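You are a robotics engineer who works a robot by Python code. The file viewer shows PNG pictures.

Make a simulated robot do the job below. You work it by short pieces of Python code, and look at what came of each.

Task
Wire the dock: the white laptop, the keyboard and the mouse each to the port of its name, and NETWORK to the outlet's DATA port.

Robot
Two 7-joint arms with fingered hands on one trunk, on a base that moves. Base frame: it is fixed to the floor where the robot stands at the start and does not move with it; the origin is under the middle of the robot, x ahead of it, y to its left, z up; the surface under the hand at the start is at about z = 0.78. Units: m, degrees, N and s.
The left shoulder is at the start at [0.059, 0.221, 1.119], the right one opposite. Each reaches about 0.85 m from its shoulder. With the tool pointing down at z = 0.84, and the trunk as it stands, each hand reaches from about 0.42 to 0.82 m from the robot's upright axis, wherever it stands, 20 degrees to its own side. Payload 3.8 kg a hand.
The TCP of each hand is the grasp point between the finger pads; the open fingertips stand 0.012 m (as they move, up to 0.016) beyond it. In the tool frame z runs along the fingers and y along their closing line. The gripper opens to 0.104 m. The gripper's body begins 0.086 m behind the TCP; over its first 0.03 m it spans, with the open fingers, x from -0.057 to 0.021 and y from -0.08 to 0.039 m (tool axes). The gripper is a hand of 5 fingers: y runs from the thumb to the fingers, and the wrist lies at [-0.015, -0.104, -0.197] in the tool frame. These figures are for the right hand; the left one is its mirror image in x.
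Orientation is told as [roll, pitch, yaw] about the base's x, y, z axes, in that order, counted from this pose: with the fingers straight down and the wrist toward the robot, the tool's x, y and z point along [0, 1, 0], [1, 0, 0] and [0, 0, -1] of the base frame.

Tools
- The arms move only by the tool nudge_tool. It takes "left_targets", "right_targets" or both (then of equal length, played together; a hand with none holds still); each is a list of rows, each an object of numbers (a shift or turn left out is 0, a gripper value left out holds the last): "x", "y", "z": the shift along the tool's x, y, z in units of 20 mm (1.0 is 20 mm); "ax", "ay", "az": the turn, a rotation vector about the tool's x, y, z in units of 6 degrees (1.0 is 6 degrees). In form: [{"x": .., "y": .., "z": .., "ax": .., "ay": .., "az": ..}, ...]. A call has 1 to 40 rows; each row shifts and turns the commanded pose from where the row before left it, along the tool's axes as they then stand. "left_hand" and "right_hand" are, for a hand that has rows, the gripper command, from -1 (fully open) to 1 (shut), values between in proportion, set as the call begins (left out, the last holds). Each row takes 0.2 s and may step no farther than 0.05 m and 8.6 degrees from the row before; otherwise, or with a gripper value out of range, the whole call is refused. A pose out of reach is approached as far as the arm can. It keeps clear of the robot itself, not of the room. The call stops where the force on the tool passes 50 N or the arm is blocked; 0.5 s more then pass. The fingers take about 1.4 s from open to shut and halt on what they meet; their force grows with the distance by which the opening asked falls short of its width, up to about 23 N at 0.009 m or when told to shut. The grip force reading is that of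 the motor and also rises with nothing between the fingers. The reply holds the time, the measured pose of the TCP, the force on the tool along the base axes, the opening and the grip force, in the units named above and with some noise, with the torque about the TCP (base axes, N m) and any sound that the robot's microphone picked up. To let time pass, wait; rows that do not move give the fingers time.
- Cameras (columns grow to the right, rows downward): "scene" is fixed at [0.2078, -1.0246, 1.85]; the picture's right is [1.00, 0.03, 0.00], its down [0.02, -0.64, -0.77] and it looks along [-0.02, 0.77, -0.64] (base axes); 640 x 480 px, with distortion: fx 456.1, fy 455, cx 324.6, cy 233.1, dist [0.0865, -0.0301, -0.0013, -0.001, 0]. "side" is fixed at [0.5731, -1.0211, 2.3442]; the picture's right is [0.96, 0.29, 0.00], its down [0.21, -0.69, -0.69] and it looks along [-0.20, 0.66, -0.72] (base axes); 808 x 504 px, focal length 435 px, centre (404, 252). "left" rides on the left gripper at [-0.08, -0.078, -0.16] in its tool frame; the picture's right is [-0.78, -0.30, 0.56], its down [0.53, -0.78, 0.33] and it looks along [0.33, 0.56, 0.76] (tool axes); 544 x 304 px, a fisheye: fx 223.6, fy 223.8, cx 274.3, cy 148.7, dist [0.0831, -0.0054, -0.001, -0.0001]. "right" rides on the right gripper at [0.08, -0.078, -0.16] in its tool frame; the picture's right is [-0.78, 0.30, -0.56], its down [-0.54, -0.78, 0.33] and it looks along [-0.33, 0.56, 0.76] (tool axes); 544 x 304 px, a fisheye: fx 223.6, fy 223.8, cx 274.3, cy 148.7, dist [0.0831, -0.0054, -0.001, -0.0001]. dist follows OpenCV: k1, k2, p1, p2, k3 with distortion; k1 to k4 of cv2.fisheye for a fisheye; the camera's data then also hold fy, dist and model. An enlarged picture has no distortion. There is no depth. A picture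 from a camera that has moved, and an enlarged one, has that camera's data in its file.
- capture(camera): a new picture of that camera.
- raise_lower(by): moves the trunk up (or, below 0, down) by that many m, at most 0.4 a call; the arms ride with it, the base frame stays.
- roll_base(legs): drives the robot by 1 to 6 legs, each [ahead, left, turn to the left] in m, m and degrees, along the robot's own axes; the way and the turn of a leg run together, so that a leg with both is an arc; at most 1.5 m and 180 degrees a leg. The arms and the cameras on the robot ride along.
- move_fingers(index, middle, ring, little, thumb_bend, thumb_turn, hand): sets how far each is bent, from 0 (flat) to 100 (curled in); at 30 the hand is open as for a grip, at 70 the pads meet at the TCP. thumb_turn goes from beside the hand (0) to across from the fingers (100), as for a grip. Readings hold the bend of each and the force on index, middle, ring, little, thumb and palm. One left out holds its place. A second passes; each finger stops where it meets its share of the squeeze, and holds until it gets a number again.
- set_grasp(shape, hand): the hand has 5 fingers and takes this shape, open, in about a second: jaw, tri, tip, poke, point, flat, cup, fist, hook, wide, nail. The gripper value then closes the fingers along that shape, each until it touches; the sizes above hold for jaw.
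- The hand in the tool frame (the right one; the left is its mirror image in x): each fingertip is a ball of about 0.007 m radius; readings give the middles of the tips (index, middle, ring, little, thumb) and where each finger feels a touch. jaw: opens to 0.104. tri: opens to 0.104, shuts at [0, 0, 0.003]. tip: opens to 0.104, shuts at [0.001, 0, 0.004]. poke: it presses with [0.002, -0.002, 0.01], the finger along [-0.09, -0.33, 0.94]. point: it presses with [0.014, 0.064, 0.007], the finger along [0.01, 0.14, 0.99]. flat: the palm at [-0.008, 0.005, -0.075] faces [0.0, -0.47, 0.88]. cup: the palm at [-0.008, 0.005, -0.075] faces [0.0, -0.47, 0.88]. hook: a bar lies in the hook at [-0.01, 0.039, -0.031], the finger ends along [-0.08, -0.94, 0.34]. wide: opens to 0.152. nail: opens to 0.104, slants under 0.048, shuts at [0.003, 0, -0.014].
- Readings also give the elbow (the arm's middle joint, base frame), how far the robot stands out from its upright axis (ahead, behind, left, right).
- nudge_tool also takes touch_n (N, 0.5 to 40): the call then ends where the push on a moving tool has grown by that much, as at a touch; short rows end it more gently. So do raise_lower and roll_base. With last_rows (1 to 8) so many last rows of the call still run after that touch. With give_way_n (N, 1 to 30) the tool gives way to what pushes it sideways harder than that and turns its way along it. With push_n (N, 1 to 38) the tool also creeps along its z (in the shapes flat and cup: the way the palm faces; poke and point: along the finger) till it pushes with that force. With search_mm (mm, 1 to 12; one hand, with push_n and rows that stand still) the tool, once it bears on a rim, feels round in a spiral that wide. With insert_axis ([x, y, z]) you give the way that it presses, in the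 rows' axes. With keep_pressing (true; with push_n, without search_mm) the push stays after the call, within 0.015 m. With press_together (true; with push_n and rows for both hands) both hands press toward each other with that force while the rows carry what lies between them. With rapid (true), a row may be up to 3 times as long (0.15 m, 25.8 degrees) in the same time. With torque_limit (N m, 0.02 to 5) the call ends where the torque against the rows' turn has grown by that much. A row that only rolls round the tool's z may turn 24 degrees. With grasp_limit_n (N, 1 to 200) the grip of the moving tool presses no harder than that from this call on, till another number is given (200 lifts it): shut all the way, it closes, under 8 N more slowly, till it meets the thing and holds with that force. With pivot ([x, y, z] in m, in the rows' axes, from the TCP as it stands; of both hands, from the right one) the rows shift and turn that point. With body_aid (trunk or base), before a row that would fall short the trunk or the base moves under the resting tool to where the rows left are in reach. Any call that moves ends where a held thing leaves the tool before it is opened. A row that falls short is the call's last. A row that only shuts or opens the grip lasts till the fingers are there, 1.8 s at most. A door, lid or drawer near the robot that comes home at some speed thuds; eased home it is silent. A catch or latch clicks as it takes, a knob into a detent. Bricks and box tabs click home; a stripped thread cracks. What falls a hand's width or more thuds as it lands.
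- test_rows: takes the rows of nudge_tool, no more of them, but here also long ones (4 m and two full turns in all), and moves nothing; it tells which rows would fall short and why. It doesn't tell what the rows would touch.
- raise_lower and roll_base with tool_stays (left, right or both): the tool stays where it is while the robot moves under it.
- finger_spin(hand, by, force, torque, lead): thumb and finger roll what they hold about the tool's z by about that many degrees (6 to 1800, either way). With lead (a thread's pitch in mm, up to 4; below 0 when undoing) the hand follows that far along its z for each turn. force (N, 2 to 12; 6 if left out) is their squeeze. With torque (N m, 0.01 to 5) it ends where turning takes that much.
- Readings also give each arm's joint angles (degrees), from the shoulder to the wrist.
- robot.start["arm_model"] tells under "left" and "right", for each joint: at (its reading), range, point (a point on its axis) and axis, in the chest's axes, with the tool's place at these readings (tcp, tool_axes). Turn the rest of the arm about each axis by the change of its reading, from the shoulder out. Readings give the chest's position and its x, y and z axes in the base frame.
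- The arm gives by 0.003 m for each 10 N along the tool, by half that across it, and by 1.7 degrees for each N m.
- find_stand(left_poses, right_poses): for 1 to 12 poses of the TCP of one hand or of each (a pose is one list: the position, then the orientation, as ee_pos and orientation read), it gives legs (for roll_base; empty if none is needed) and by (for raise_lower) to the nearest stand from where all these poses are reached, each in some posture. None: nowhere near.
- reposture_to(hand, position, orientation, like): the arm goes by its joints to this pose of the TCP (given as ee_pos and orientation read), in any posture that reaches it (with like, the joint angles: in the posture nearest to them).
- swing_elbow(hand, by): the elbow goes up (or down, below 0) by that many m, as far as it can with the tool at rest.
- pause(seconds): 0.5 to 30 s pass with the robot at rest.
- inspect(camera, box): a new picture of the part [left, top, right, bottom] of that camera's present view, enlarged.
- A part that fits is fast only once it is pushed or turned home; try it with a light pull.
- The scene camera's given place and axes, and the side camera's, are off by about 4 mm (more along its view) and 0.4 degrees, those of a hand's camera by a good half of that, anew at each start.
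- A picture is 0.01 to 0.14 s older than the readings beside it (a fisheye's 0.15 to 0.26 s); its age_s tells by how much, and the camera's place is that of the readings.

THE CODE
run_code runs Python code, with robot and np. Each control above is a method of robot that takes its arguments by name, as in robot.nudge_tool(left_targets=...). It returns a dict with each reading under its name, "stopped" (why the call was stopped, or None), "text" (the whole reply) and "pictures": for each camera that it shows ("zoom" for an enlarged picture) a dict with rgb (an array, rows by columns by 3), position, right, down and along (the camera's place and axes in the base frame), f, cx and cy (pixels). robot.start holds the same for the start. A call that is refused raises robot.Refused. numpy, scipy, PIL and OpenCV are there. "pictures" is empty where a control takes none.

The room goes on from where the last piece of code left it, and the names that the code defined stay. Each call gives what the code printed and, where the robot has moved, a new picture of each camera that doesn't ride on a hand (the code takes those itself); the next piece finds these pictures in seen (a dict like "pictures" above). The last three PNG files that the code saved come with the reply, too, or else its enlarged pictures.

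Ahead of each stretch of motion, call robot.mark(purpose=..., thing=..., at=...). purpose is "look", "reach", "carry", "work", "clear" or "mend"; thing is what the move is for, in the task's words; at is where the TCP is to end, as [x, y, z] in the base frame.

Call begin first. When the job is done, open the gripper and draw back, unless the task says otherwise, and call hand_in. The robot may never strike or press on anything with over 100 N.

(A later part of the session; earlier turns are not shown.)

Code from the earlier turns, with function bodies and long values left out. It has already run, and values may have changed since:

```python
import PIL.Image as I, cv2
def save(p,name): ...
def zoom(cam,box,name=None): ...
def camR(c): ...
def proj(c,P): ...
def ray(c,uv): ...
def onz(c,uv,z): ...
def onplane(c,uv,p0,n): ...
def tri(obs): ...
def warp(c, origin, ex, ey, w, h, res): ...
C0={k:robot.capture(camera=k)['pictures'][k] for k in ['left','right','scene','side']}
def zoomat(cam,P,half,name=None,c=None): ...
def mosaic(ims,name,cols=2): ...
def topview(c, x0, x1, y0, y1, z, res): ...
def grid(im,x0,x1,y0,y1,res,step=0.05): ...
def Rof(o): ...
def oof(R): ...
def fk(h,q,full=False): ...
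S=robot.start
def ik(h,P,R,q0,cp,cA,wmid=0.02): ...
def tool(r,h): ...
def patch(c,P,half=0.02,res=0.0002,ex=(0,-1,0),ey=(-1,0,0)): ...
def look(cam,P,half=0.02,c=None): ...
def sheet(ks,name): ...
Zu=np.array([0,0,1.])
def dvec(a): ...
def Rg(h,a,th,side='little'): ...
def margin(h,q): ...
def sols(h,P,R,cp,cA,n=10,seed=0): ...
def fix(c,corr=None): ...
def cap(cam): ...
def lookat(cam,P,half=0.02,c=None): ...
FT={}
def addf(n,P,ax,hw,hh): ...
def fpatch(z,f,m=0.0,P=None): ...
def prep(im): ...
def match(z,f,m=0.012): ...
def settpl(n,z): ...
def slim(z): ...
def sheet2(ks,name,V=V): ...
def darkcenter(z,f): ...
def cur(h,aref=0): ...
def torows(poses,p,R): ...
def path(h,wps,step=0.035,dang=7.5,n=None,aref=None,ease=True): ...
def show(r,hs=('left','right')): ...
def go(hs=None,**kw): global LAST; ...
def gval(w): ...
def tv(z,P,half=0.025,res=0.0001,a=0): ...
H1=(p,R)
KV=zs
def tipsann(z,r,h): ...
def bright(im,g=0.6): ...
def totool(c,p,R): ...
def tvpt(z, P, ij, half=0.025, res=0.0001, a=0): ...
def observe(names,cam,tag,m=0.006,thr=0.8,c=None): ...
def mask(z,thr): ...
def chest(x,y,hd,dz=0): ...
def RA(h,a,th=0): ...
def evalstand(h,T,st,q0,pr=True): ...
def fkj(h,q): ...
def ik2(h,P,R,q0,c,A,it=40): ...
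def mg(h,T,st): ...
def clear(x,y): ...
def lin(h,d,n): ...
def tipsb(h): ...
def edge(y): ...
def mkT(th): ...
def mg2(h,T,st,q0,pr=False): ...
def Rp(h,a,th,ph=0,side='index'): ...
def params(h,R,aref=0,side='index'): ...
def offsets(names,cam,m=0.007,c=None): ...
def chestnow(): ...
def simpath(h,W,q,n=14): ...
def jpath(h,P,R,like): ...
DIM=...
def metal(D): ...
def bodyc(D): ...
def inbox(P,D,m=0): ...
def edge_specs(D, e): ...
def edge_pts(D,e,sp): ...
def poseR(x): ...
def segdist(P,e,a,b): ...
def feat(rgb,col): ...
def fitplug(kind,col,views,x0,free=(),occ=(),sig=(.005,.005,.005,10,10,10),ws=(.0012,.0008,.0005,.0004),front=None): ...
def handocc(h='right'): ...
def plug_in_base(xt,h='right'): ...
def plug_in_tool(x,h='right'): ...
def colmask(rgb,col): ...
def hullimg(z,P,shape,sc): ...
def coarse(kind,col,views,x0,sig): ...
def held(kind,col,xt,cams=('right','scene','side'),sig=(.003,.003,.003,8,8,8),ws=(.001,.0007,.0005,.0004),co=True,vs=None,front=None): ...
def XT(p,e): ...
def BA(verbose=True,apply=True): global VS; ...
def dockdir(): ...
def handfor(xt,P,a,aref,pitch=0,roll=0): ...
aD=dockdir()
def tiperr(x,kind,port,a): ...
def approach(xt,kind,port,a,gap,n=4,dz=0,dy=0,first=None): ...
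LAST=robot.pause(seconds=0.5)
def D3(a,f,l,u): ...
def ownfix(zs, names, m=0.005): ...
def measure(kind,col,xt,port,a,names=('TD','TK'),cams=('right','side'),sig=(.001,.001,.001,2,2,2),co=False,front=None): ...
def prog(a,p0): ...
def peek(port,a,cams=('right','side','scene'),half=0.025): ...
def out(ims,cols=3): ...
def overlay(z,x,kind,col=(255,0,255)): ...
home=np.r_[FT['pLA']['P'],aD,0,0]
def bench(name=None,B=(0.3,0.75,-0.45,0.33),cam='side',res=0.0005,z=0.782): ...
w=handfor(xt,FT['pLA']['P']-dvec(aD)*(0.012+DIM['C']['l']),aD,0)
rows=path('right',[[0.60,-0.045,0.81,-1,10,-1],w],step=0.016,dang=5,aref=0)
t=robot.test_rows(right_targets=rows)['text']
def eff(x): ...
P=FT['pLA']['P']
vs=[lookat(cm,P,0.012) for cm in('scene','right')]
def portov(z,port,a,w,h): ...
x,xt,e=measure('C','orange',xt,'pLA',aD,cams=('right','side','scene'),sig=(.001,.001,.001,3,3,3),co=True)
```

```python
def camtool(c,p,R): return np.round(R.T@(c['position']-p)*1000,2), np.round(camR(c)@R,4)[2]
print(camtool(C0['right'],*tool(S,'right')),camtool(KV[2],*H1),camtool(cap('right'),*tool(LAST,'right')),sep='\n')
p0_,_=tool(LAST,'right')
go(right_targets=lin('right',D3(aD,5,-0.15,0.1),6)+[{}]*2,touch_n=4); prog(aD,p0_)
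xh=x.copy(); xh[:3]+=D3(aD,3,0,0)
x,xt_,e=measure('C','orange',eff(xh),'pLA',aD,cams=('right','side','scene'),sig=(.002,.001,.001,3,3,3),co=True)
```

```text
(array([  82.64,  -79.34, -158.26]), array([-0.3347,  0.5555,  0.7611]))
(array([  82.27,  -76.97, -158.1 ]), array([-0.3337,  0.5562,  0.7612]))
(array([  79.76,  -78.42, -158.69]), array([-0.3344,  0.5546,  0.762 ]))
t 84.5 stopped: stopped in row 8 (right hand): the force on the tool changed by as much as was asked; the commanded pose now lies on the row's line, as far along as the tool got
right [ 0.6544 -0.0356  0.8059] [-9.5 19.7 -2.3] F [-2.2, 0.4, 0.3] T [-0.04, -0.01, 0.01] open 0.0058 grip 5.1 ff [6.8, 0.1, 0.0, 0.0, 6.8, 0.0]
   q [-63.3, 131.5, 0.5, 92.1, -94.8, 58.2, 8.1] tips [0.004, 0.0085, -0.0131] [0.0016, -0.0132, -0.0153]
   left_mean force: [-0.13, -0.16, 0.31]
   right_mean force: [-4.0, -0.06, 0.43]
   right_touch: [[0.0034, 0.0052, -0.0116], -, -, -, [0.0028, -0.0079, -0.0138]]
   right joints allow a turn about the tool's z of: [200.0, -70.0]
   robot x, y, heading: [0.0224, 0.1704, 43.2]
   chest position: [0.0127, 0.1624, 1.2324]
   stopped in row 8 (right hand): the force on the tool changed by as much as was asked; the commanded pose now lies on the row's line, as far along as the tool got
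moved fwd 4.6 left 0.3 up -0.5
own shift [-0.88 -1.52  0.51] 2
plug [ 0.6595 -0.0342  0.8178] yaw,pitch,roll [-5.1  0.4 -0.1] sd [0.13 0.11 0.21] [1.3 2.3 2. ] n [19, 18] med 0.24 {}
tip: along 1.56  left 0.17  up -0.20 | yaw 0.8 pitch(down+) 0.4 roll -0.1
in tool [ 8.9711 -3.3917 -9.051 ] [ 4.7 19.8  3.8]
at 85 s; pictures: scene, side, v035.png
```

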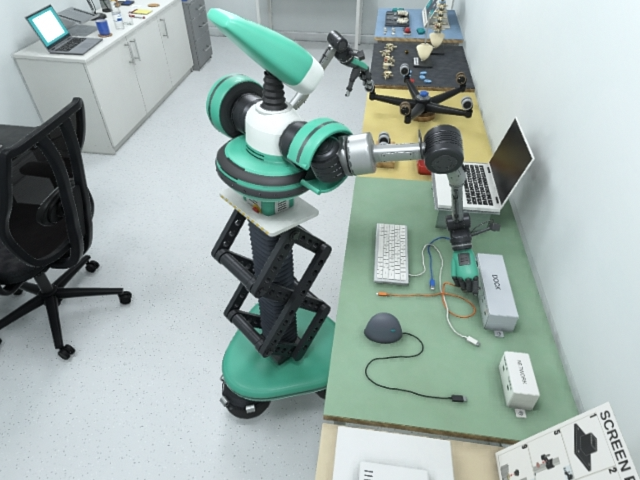

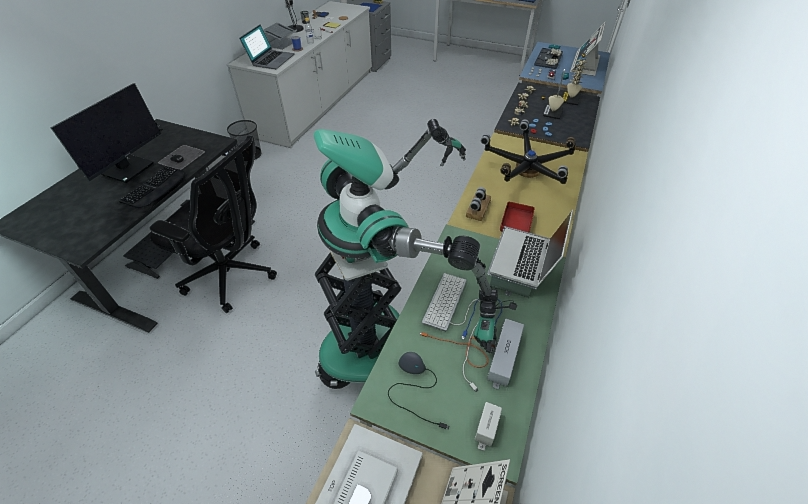

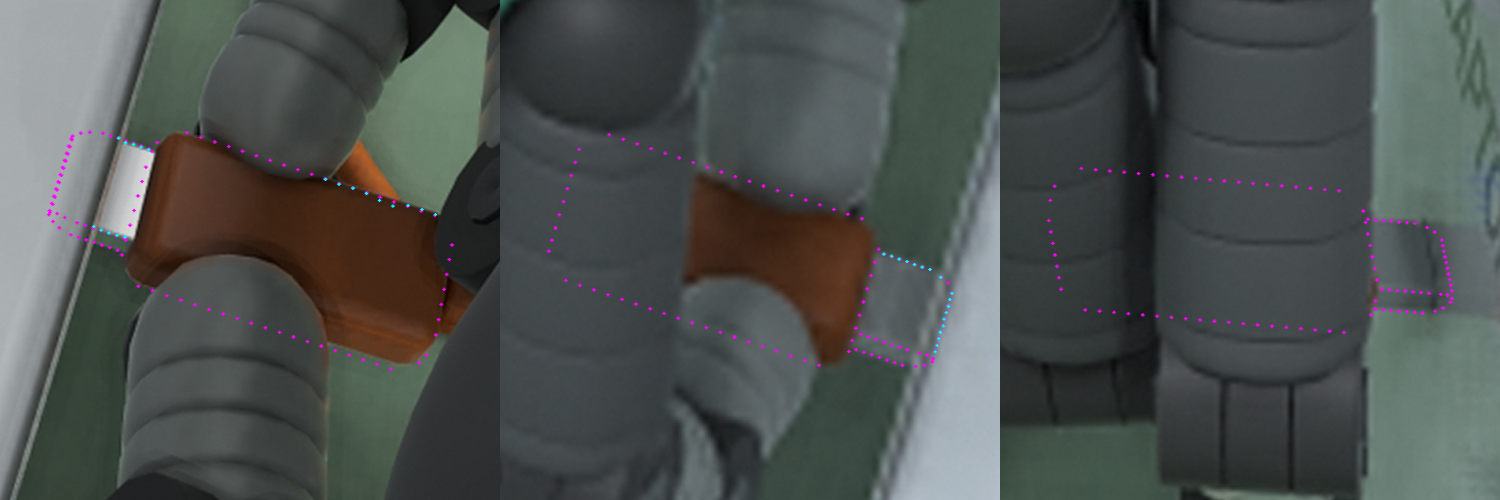

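```python
go(right_targets=lin('right',D3(aD,5,0,0),6)+[{}]*2,touch_n=8); prog(aD,p0_)
xh=x.copy(); xh[:3]+=D3(aD,2,0,0)
x,xt_,e=measure('C','orange',eff(xh),'pLA',aD,cams=('right','side','scene'),sig=(.003,.001,.001,3,3,3),co=True)
```

```text
t 86.3 stopped: None
right [ 0.656  -0.0353  0.8056] [-9.6 19.7 -2.3] F [-7.3, 1.0, 0.4] T [-0.01, -0.07, 0.01] open 0.0061 grip 4.9 ff [7.4, 0.0, 0.0, 0.0, 7.7, 0.0]
   q [-63.7, 131.5, 0.8, 91.3, -94.4, 58.2, 7.3] tips [0.004, 0.0085, -0.0131] [0.0027, -0.0129, -0.0146]
   left_mean force: [-0.24, 0.08, 0.13]
   right_mean force: [-6.65, 0.79, 0.72]
   right_touch: [[0.0018, 0.0054, -0.0129], -, -, -, [0.0027, -0.0079, -0.014]]
   right joints allow a turn about the tool's z of: [200.0, -70.0]
   robot x, y, heading: [0.0223, 0.1705, 43.2]
   chest position: [0.0118, 0.1624, 1.2328]
moved fwd 6.2 left 0.7 up -0.8
own shift [-1.89 -0.64  0.1 ] 2
plug [ 0.6595 -0.034   0.8181] yaw,pitch,roll [-5.7  1.5 -1.4] sd [0.13 0.17 0.31] [1.4 2.5 2.7] n [10, 15] med 0.19 {}
tip: along 1.58  left 0.27  up -0.03 | yaw 0.1 pitch(down+) 1.5 roll -1.4
in tool [  8.9325  -2.2642 -10.0894] [ 4.2 21.   2.3]
at 86 s; pictures: scene, side, v036.png
```

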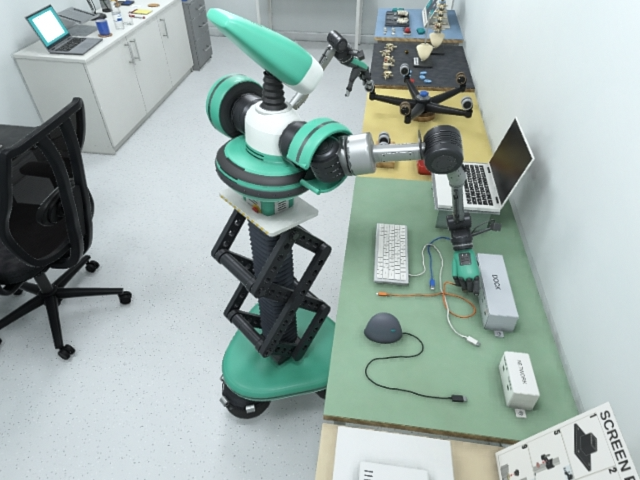

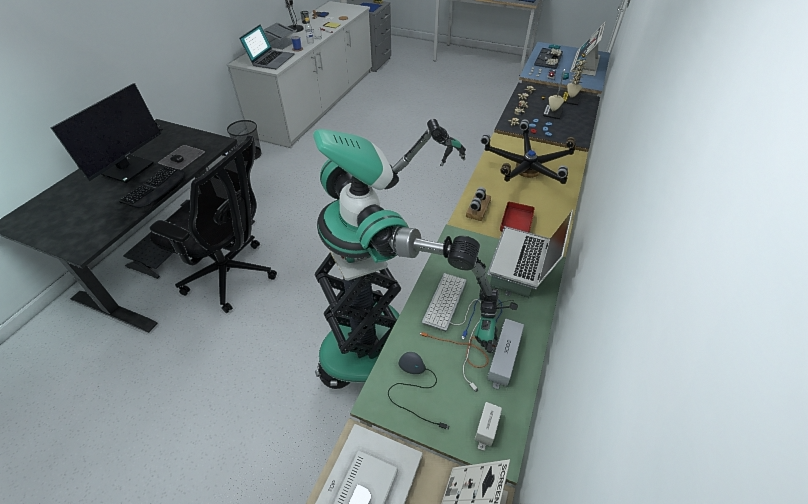

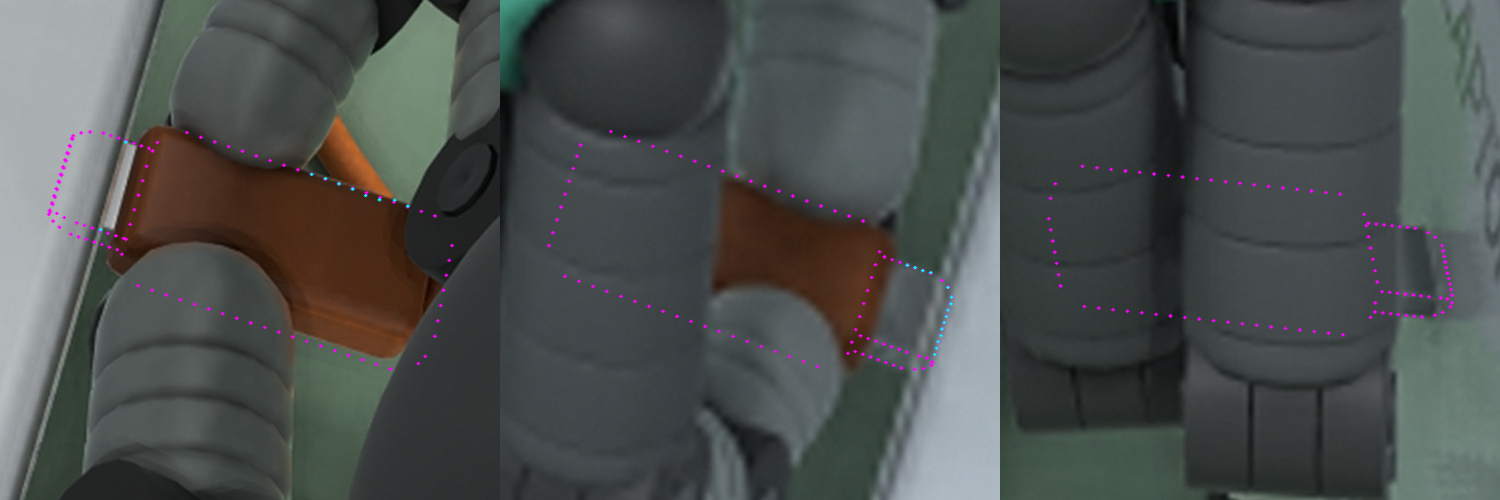

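```python
import inspect as _i
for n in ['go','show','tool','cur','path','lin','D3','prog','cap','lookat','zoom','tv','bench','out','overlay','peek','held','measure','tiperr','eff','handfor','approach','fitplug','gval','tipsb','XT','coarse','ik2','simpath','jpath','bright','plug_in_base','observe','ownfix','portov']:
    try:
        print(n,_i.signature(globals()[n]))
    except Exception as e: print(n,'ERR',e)
print(LAST['text'])
ims=[]
for c in ['right','side','scene']:
    z=lookat(c,pLA,0.03)
    ims.append(z['rgb'])
out(ims,3)
```

```text
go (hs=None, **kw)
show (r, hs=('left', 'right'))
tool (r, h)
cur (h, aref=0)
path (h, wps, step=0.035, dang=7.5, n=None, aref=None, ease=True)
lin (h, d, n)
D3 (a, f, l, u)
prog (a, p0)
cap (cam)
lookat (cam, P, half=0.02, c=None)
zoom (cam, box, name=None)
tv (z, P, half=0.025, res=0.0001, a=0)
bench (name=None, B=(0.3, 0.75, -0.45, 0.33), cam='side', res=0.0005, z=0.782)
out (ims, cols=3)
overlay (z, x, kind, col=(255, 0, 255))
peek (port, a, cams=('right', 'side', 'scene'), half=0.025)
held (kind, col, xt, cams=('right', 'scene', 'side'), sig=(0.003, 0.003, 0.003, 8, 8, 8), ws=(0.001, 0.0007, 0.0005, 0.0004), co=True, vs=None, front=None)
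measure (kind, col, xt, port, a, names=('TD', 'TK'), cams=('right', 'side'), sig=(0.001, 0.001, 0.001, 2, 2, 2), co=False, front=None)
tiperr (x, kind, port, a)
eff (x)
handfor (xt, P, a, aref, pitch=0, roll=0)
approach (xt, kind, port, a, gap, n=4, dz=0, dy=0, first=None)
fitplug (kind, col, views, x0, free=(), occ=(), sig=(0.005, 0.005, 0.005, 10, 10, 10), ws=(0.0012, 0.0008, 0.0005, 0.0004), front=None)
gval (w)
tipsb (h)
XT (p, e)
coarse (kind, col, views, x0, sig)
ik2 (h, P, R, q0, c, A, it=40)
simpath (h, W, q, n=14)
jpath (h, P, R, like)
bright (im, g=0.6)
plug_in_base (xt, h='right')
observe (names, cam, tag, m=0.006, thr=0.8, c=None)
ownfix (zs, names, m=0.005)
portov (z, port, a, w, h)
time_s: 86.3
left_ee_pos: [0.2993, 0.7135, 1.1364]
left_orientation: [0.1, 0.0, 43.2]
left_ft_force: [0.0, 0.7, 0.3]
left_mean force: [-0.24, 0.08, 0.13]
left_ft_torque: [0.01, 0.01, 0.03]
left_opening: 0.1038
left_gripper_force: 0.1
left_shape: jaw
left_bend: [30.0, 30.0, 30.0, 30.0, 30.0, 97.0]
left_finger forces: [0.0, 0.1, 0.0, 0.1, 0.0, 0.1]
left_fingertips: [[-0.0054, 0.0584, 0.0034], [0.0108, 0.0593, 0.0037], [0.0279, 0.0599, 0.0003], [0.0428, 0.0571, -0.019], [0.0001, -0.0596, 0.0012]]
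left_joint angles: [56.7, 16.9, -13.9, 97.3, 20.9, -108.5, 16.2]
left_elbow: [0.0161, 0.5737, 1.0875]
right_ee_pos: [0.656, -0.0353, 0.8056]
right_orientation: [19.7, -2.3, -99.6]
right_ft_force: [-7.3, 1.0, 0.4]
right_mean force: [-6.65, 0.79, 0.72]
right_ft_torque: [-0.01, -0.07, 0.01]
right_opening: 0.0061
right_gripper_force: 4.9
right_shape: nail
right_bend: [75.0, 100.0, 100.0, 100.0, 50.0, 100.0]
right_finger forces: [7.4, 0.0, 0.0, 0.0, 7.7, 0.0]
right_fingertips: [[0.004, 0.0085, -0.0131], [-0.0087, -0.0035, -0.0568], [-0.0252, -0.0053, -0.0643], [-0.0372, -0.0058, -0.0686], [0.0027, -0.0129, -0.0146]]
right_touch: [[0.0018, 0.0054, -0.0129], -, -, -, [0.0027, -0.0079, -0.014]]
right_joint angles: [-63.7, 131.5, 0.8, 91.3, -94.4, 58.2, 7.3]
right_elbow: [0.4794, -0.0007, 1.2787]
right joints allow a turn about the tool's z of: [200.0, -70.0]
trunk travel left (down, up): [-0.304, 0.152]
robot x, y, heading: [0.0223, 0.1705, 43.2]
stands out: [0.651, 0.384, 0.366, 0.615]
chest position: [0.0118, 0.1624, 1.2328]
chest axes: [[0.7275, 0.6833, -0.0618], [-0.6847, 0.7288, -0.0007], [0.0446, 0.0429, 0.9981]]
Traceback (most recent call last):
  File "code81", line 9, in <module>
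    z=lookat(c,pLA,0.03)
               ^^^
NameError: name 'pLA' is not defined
at 86 s; pictures: none, as the robot has not moved
```

```python
print({k:np.round(v['P'],4).tolist() for k,v in FT.items()})
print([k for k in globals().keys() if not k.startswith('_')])
pLA=FT['pLA']['P']
ims=[]
for c in ['right','side','scene']:
    z=lookat(c,pLA,0.03)
    ims.append(z['rgb'])
out(ims,3)
```

```text
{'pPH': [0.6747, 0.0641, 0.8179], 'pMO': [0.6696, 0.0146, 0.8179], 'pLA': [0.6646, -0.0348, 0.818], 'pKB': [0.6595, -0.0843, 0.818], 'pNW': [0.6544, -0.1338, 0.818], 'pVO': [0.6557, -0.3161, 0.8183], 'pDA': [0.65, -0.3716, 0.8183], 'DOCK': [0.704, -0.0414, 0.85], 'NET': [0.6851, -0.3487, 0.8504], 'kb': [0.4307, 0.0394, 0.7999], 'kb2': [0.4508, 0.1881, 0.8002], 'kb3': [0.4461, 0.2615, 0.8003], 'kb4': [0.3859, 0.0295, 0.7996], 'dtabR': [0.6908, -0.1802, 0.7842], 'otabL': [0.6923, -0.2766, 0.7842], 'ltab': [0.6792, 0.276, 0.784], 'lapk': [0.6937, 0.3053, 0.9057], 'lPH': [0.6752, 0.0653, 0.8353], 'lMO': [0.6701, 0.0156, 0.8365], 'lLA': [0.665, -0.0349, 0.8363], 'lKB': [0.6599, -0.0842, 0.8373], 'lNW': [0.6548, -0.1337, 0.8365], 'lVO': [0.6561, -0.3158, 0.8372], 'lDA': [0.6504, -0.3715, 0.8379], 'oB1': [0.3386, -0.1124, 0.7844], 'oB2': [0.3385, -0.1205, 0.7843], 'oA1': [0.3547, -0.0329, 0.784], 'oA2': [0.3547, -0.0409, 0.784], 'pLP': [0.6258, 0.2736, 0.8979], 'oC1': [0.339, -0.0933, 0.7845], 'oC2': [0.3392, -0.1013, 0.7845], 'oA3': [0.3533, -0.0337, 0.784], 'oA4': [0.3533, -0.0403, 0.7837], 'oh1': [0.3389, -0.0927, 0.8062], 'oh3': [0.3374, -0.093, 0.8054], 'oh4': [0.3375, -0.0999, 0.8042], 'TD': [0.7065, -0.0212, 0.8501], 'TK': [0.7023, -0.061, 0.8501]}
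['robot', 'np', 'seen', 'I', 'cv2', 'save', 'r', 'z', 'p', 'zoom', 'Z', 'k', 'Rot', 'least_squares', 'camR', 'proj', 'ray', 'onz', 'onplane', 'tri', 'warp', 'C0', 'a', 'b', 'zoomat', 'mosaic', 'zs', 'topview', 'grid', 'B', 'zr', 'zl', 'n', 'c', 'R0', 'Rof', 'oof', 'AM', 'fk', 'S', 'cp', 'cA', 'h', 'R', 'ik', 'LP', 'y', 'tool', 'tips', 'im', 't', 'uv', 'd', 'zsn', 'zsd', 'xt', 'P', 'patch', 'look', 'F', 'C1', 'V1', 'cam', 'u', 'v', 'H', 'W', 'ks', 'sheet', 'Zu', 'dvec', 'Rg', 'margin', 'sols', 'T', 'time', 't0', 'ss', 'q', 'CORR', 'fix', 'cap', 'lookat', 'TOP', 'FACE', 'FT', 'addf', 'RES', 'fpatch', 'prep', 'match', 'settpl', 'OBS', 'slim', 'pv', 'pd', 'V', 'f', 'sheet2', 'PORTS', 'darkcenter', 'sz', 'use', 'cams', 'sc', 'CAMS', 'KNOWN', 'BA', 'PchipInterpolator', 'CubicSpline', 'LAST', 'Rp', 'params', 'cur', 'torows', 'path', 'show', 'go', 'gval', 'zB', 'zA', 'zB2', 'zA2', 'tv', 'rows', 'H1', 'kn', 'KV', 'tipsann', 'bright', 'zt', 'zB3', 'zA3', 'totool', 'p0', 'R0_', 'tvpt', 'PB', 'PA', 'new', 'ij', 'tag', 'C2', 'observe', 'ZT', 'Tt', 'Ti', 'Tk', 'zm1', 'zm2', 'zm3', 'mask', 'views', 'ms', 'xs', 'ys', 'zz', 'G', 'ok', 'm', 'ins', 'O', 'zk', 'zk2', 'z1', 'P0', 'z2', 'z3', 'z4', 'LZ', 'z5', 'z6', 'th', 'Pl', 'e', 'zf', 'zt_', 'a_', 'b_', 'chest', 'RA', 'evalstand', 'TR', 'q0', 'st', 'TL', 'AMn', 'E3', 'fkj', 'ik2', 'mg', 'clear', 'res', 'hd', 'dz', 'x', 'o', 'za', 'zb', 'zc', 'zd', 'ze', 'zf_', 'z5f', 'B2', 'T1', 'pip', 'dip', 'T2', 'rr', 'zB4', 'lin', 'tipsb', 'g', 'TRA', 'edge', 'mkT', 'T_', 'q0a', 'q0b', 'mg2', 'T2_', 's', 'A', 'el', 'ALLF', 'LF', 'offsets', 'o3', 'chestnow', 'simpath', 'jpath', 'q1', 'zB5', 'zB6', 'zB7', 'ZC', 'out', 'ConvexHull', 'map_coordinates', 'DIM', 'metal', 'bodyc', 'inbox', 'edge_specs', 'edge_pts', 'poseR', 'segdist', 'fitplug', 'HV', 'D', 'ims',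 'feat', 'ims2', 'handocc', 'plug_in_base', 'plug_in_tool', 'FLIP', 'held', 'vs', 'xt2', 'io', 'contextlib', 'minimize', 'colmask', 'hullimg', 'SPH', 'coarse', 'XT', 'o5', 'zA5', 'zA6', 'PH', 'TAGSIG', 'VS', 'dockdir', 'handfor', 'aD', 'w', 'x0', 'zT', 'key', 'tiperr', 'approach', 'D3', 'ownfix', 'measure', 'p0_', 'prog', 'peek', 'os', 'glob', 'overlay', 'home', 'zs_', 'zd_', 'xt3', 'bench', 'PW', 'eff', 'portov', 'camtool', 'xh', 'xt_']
at 86 s; pictures: v037.png
```

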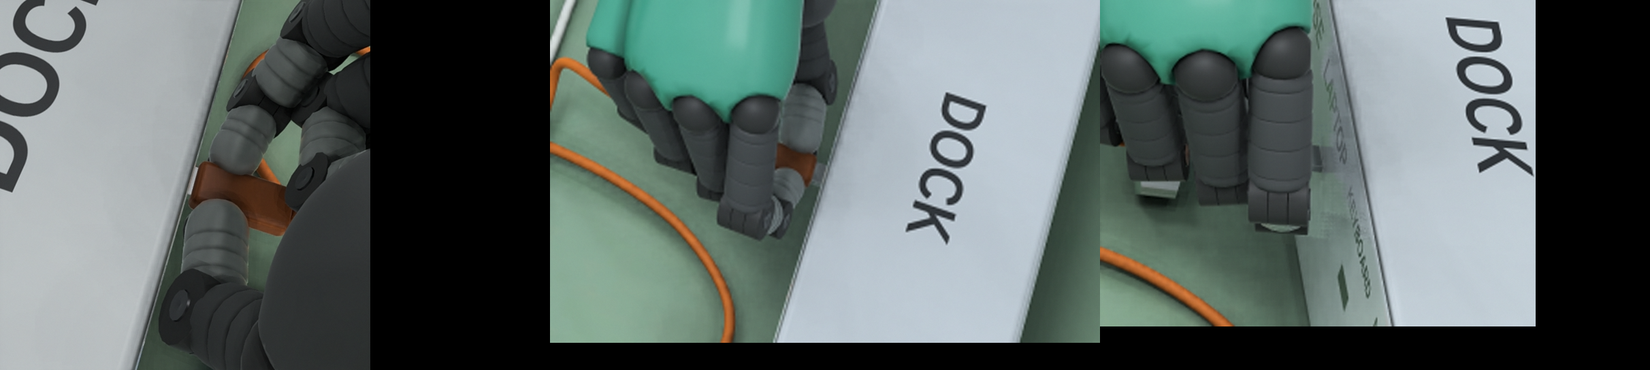

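```python
robot.mark(purpose="work",thing="laptop lead into dock LAPTOP port",at=[0.660,-0.0357,0.8056])
pb_=np.array(LAST['right_ee_pos'])
rows=lin('right',D3(aD,4,0,0),6)+[{},{},{}]
r=go(right_targets=rows,touch_n=6)
print(r['stopped'],[l for l in r['text'].split('\n') if 'sound' in l or 'heard' in l])
prog(aD,p0_)
ims=[]
for c in ['right','side','scene']:
    z=lookat(c,pLA,0.018)
    ims.append(bright(z['rgb']))
out(ims,3)
```

```text
t 88.3 stopped: None
right [ 0.6601 -0.0363  0.8061] [-9.5 19.7 -2.3] F [-5.9, 1.1, 1.3] T [0.01, -0.12, 0.0] open 0.0062 grip 4.8 ff [7.0, 0.0, 0.0, 0.0, 8.6, 0.0]
   q [-64.0, 131.4, 1.0, 90.4, -94.1, 58.1, 6.5] tips [0.004, 0.0085, -0.0131] [0.0027, -0.0129, -0.0146]
   left_mean force: [0.12, 0.0, 0.15]
   right_mean force: [-6.94, 1.18, 1.06]
   right_touch: [[0.0032, 0.005, -0.0134], -, -, -, [0.0046, -0.0075, -0.0132]]
   right joints allow a turn about the tool's z of: [200.0, -70.0]
   robot x, y, heading: [0.0223, 0.1705, 43.2]
   chest position: [0.0118, 0.1625, 1.2328]
None []
moved fwd 10.3 left 0.2 up -0.3
at 88 s; pictures: scene, side, v038.png
```

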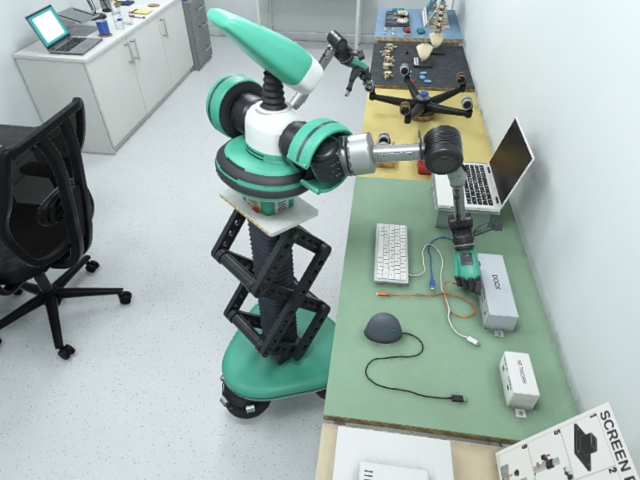

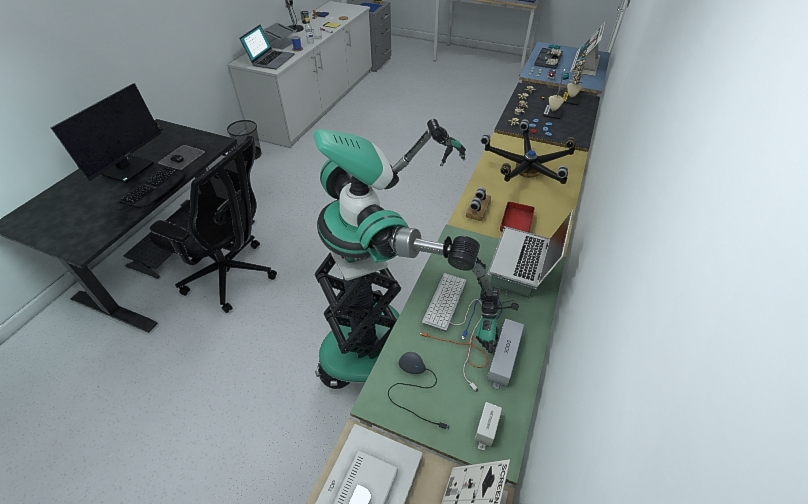

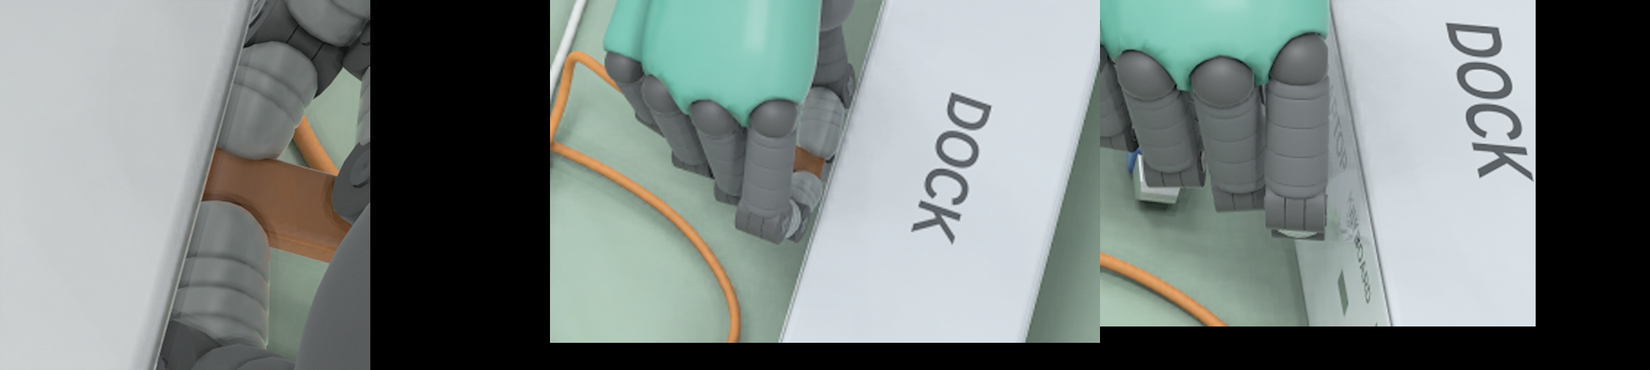

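```python
print(home, DIM['C'])
zo=lookat('right',pLA+D3(aD,-10,0,0),0.022)
zsd_=lookat('side',pLA+D3(aD,-10,0,0),0.02)
zsc_=lookat('scene',pLA+D3(aD,-5,0,0),0.02)
zreg=[lookat('right',FT[n]['P'],0.02) for n in ('TD','TK')]
try:
    print(ownfix([zo]+zreg,('TD','TK')))
except Exception as e: print('err',e)
xhome=np.r_[pLA,aD,0,0]
out([bright(overlay(zo,xhome,'C')),bright(overlay(zsd_,xhome,'C')),bright(overlay(zsc_,xhome,'C')),bright(zo['rgb']),bright(zsd_['rgb']),bright(zsc_['rgb'])],3)
```

```text
[ 0.6646 -0.0348  0.818  -5.8504  0.      0.    ] {'L': 0.0257, 'W': 0.0123, 'T': 0.0063, 'r': 0.0014, 'l': 0.0067, 'w': 0.00825, 't': 0.00245, 'tl': 0.0017, 'ti': 0.0006}
own shift [-0.93 -0.04 -0.32] 2
[-0.0009 -0.     -0.0003]
at 88 s; pictures: v039.png
```

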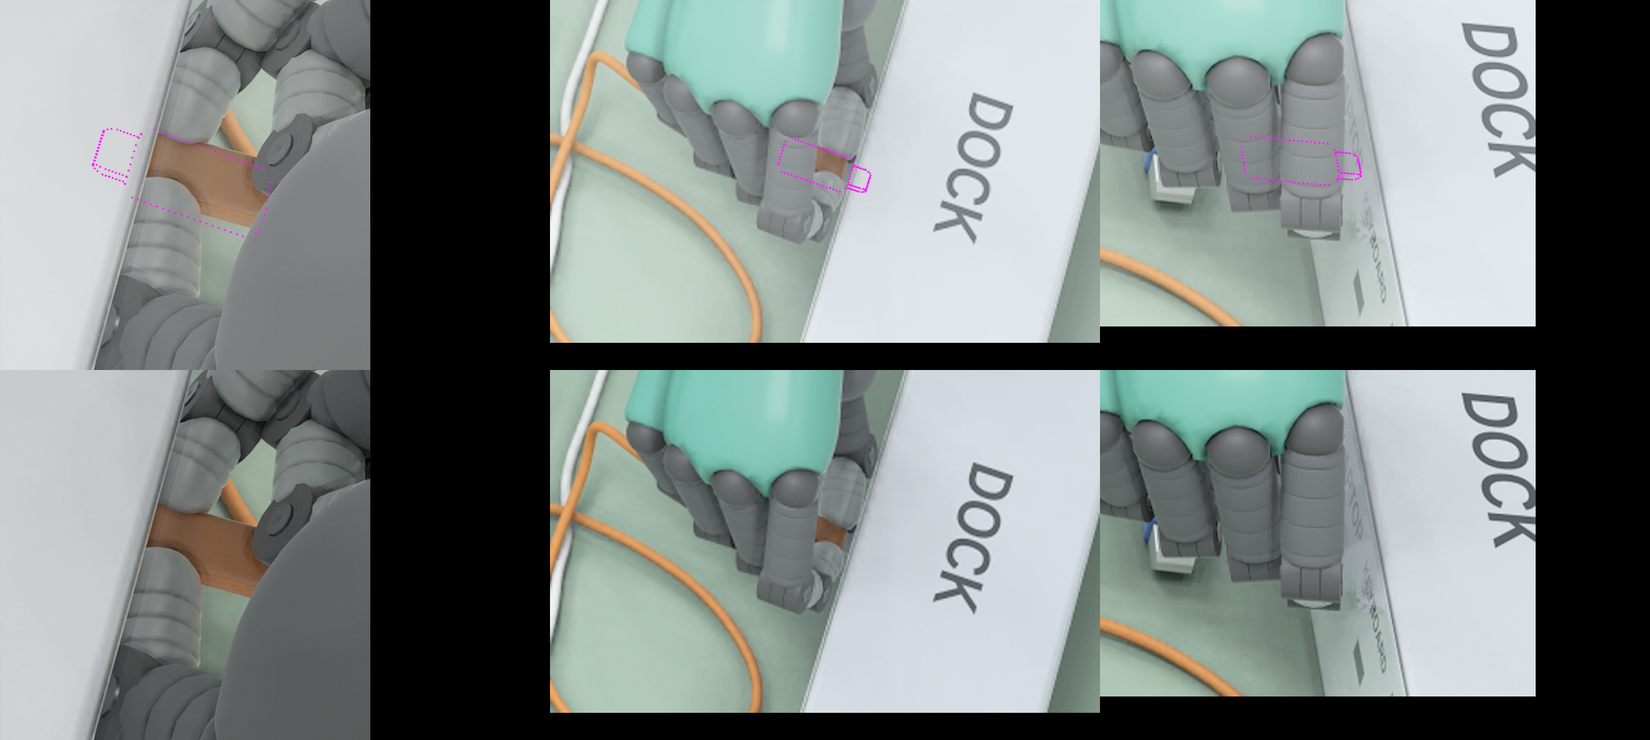

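```python
import PIL.Image as PI
def big(im,s): return cv2.resize(im,None,fx=s,fy=s,interpolation=cv2.INTER_CUBIC)
def crop(z,P,half,res=700,im=None):
    im=z['rgb'] if im is None else im
    u,v=np.array(proj(z,np.array(P))).ravel()[:2]
    d=np.linalg.norm(np.array(P)-np.array(z['position']))
    hp=half/d*z['f']
    s=res/(2*hp)
    M=np.array([[s,0,res/2-s*u],[0,s,res/2-s*v]])
    return cv2.warpAffine(im,M,(res,res),flags=cv2.INTER_CUBIC)
Pc=pLA+D3(aD,-5,0,0)
acc=[lookat('side',Pc,0.02) for _ in range(4)]
zs=dict(acc[0]); zs['rgb']=np.mean([a['rgb'].astype(float) for a in acc],0).astype(np.uint8)
acc=[lookat('scene',Pc,0.02) for _ in range(4)]
zc=dict(acc[0]); zc['rgb']=np.mean([a['rgb'].astype(float) for a in acc],0).astype(np.uint8)
out([bright(crop(zs,Pc,0.018)),bright(crop(zc,Pc,0.025)),bright(crop(zo,Pc,0.018)),bright(crop(zs,Pc,0.018,im=overlay(zs,xhome,'C'))),bright(crop(zc,Pc,0.025,im=overlay(zc,xhome,'C'))),bright(crop(zo,Pc,0.018,im=overlay(zo,xhome,'C')))],3)
print(tipsb('right'))
```

```text
[[ 0.6581 -0.044   0.8201]
 [ 0.66   -0.0226  0.8202]]
at 88 s; pictures: v040.png
```

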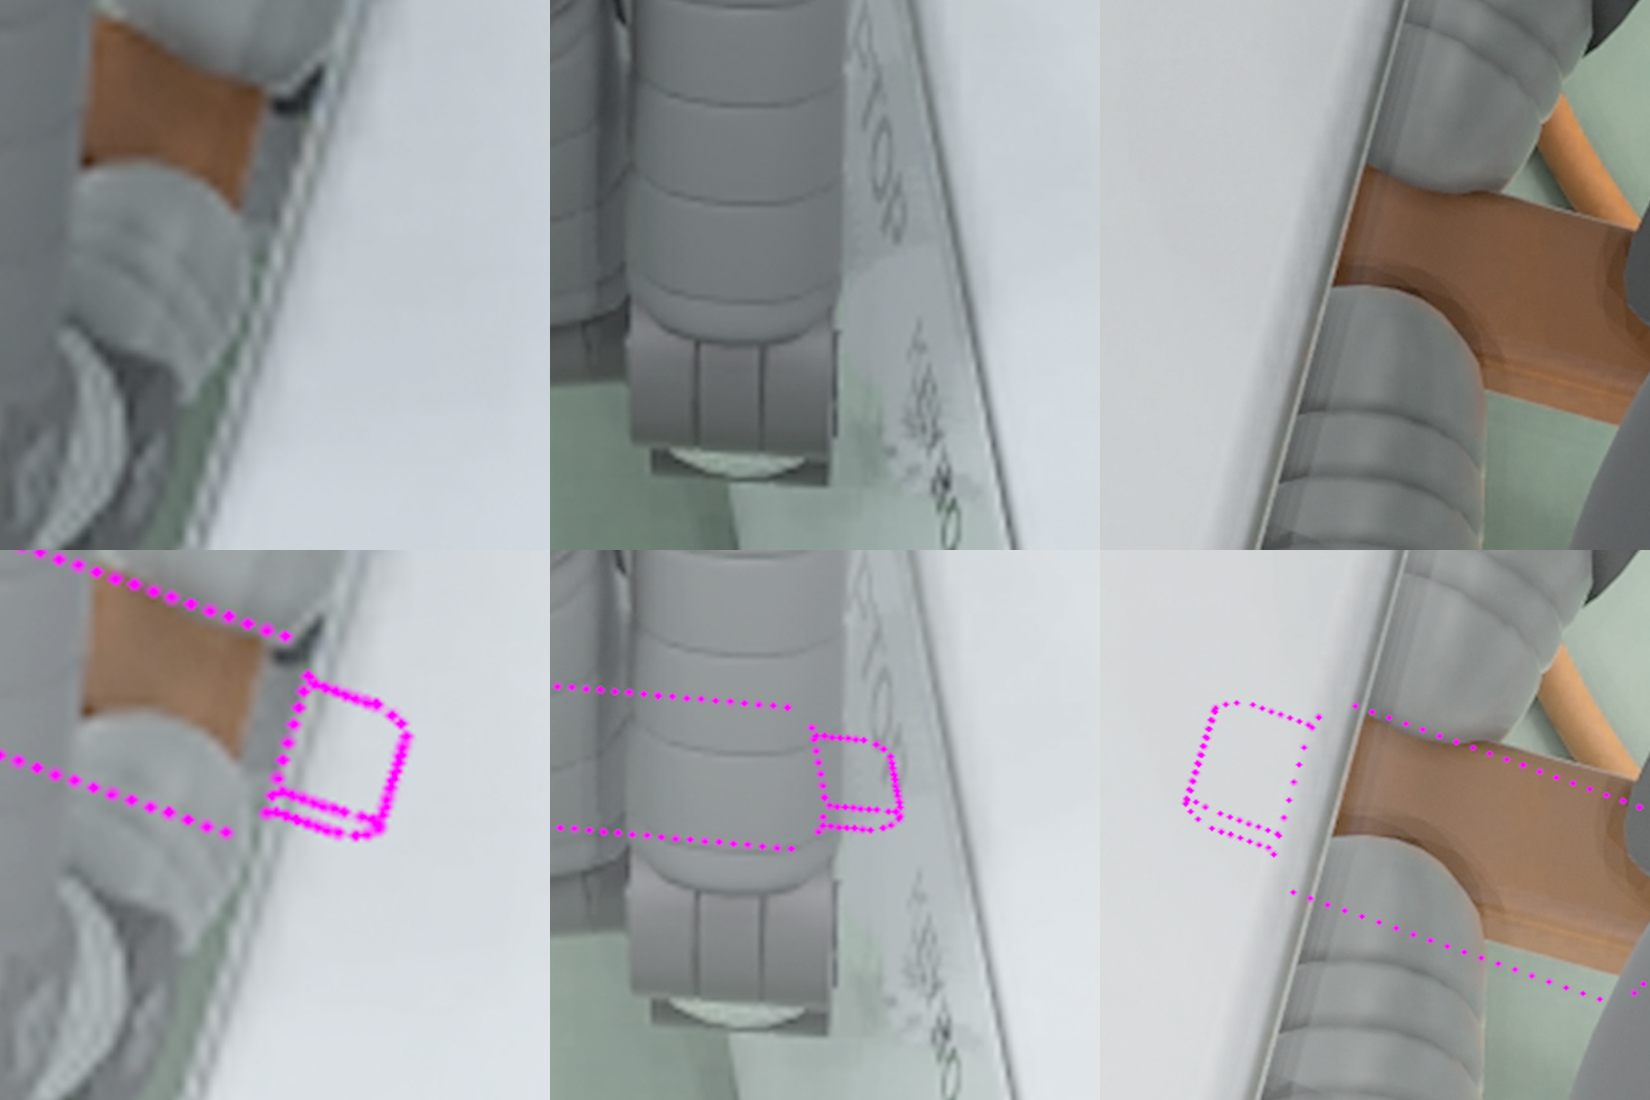

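```python
def avg(cam,P,half,n=4):
    acc=[lookat(cam,P,half) for _ in range(n)]
    z=dict(acc[0]); z['rgb']=np.mean([a['rgb'].astype(float) for a in acc],0).astype(np.uint8); return z
def chk(port,a,kind,half=0.018,back=8,names=('TD','TK'),cams=('side','scene','right')):
    Pc=np.array(port)+D3(a,-back,0,0); xh=np.r_[port,a,0,0]; A=[];Bq=[];Zs={}
    for c in cams:
        z=avg(c,Pc,max(half*1.3,0.02),3 if c in('side','scene') else 1)
        if c in('right','left') and names:
            try: ownfix([z]+[lookat(c,FT[n]['P'],0.02) for n in names],names)
            except Exception as e: print('ownfix',e)
        Zs[c]=z
        A.append(bright(crop(z,Pc,half))); Bq.append(bright(crop(z,Pc,half,im=overlay(z,xh,kind))))
    out(A+Bq,len(cams)); return Zs
robot.mark(purpose="mend",thing="laptop lead's plug at the dock: shift the grip back",at=[0.648,-0.035,0.8056])
r=go(right_targets=lin('right',D3(aD,-5,0,0),3)+[{},{},{}])
prog(aD,p0_)
Zs=chk(pLA,aD,'C')
```

```text
t 89.6 stopped: None
right [ 0.6578 -0.0356  0.8069] [-9.6 19.7 -2.3] F [-0.8, -0.8, 0.6] T [0.01, 0.01, -0.01] open 0.0058 grip 4.7 ff [6.0, 0.1, 0.0, 0.0, 6.2, 0.0]
   q [-63.8, 131.4, 0.9, 91.0, -94.3, 58.2, 7.0] tips [0.004, 0.0085, -0.0131] [0.0045, -0.0149, -0.0157]
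   left_mean force: [-0.2, -0.27, 0.19]
   right_mean force: [-0.64, 0.2, 0.28]
   right_touch: [[0.0026, 0.0039, -0.0129], -, -, -, [0.004, -0.0076, -0.0154]]
   right joints allow a turn about the tool's z of: [200.0, -70.0]
   robot x, y, heading: [0.0224, 0.1704, 43.2]
   chest position: [0.0128, 0.1613, 1.2331]
moved fwd 8.0 left 0.6 up 0.5
own shift [ 0.09  0.23 -0.68] 2
at 90 s; pictures: scene, side, v041.png
```

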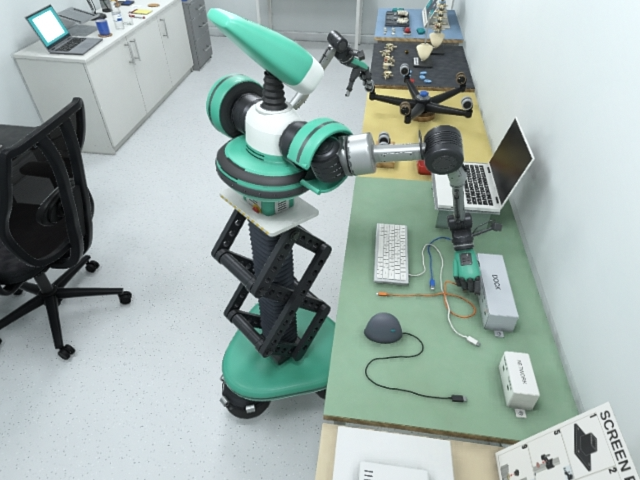

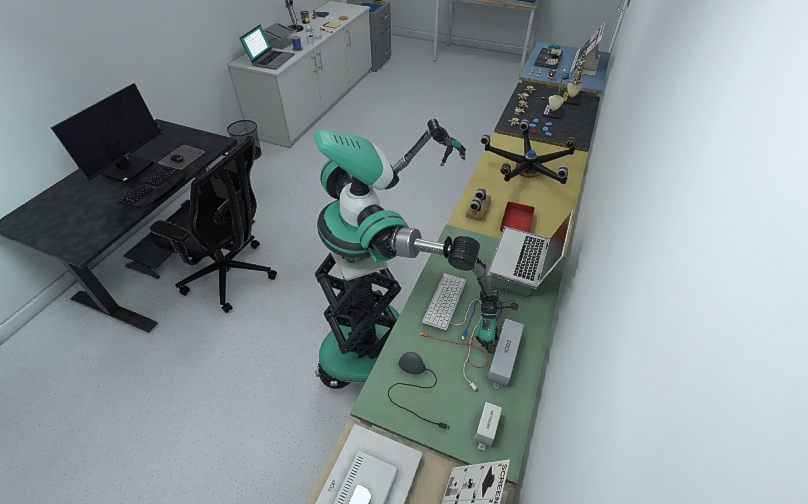

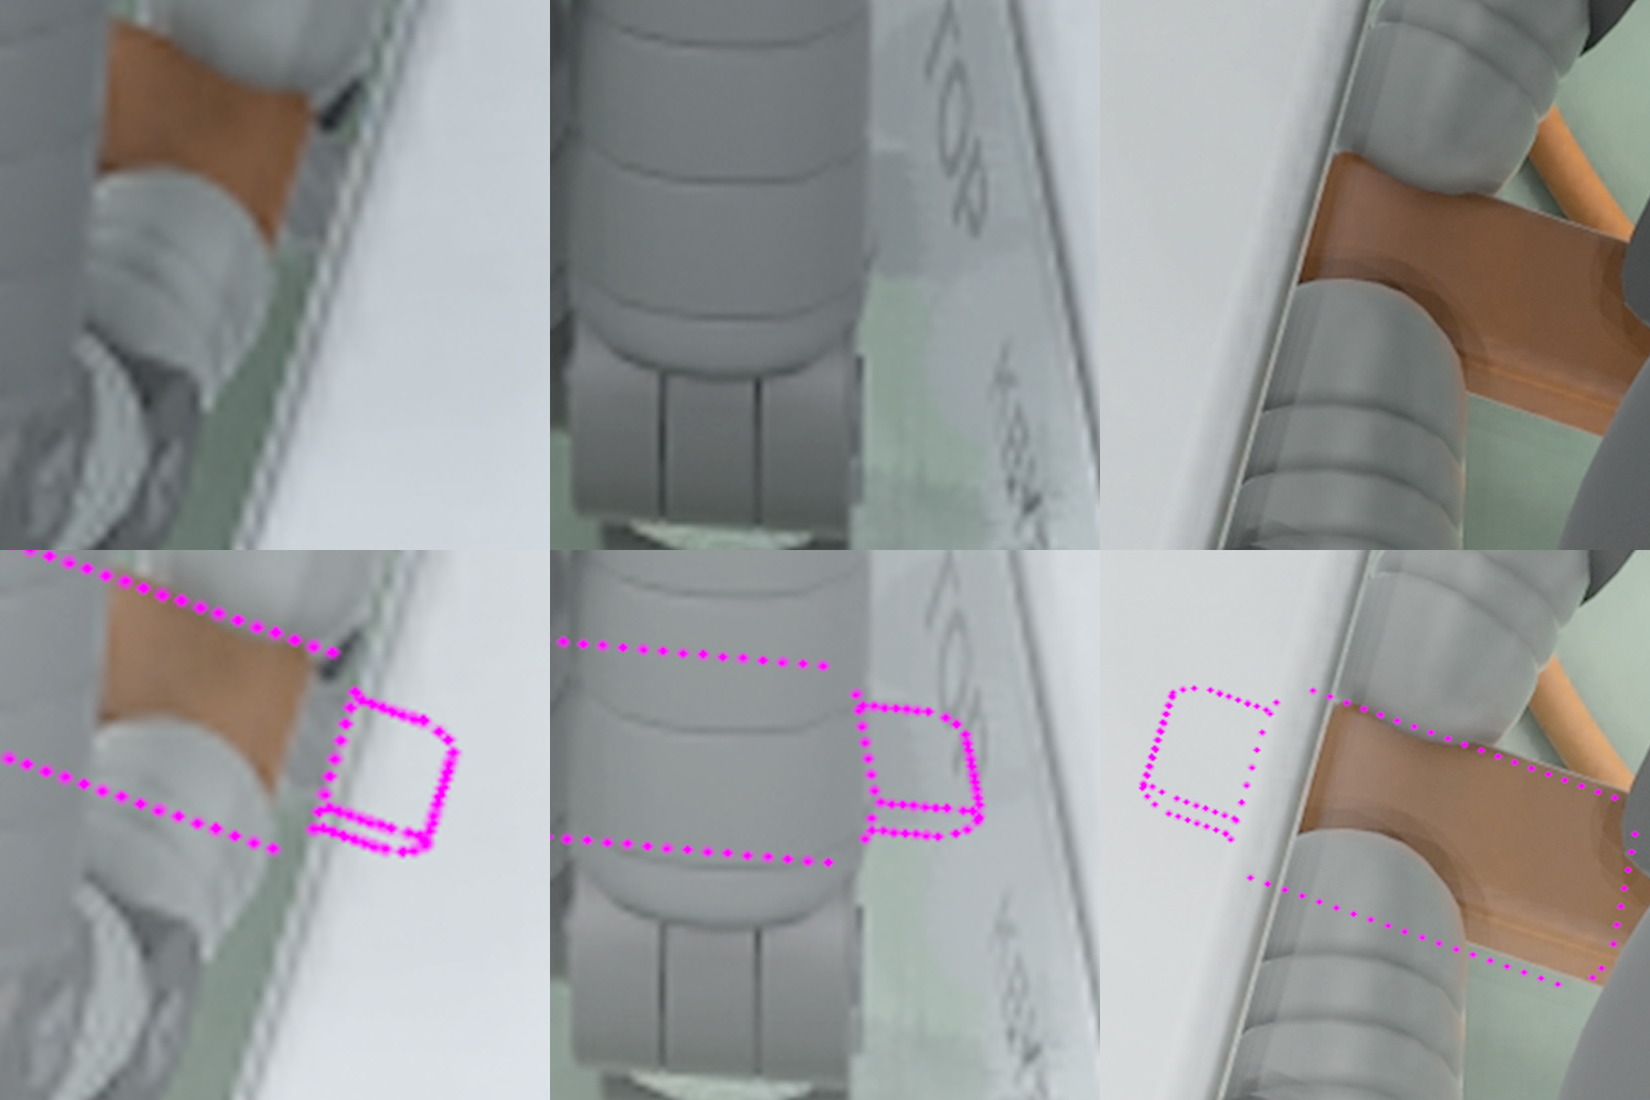

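```python
r=go(right_targets=lin('right',D3(aD,-2.2,0,0),2)+[{},{},{},{}])
prog(aD,p0_)
Zs=chk(pLA,aD,'C')
```

```text
t 90.9 stopped: None
right [ 0.6573 -0.0355  0.8063] [-9.6 19.7 -2.2] F [2.8, -0.3, 0.4] T [0.04, 0.03, 0.04] open 0.0054 grip 4.9 ff [6.0, 0.1, 0.0, 0.0, 6.1, 0.0]
   q [-63.6, 131.4, 0.7, 91.3, -94.5, 58.2, 7.3] tips [0.004, 0.0085, -0.0131] [0.0045, -0.0149, -0.0157]
   left_mean force: [0.01, -0.03, 0.04]
   right_mean force: [2.59, -0.32, 0.44]
   right_touch: [[0.0039, 0.0042, -0.013], -, -, -, [0.0041, -0.0082, -0.0144]]
   right joints allow a turn about the tool's z of: [200.0, -70.0]
   robot x, y, heading: [0.0224, 0.1704, 43.2]
   chest position: [0.013, 0.1613, 1.2326]
moved fwd 7.5 left 0.7 up -0.1
own shift [-1.57 -0.21  0.  ] 2
at 91 s; pictures: scene, side, v042.png
```

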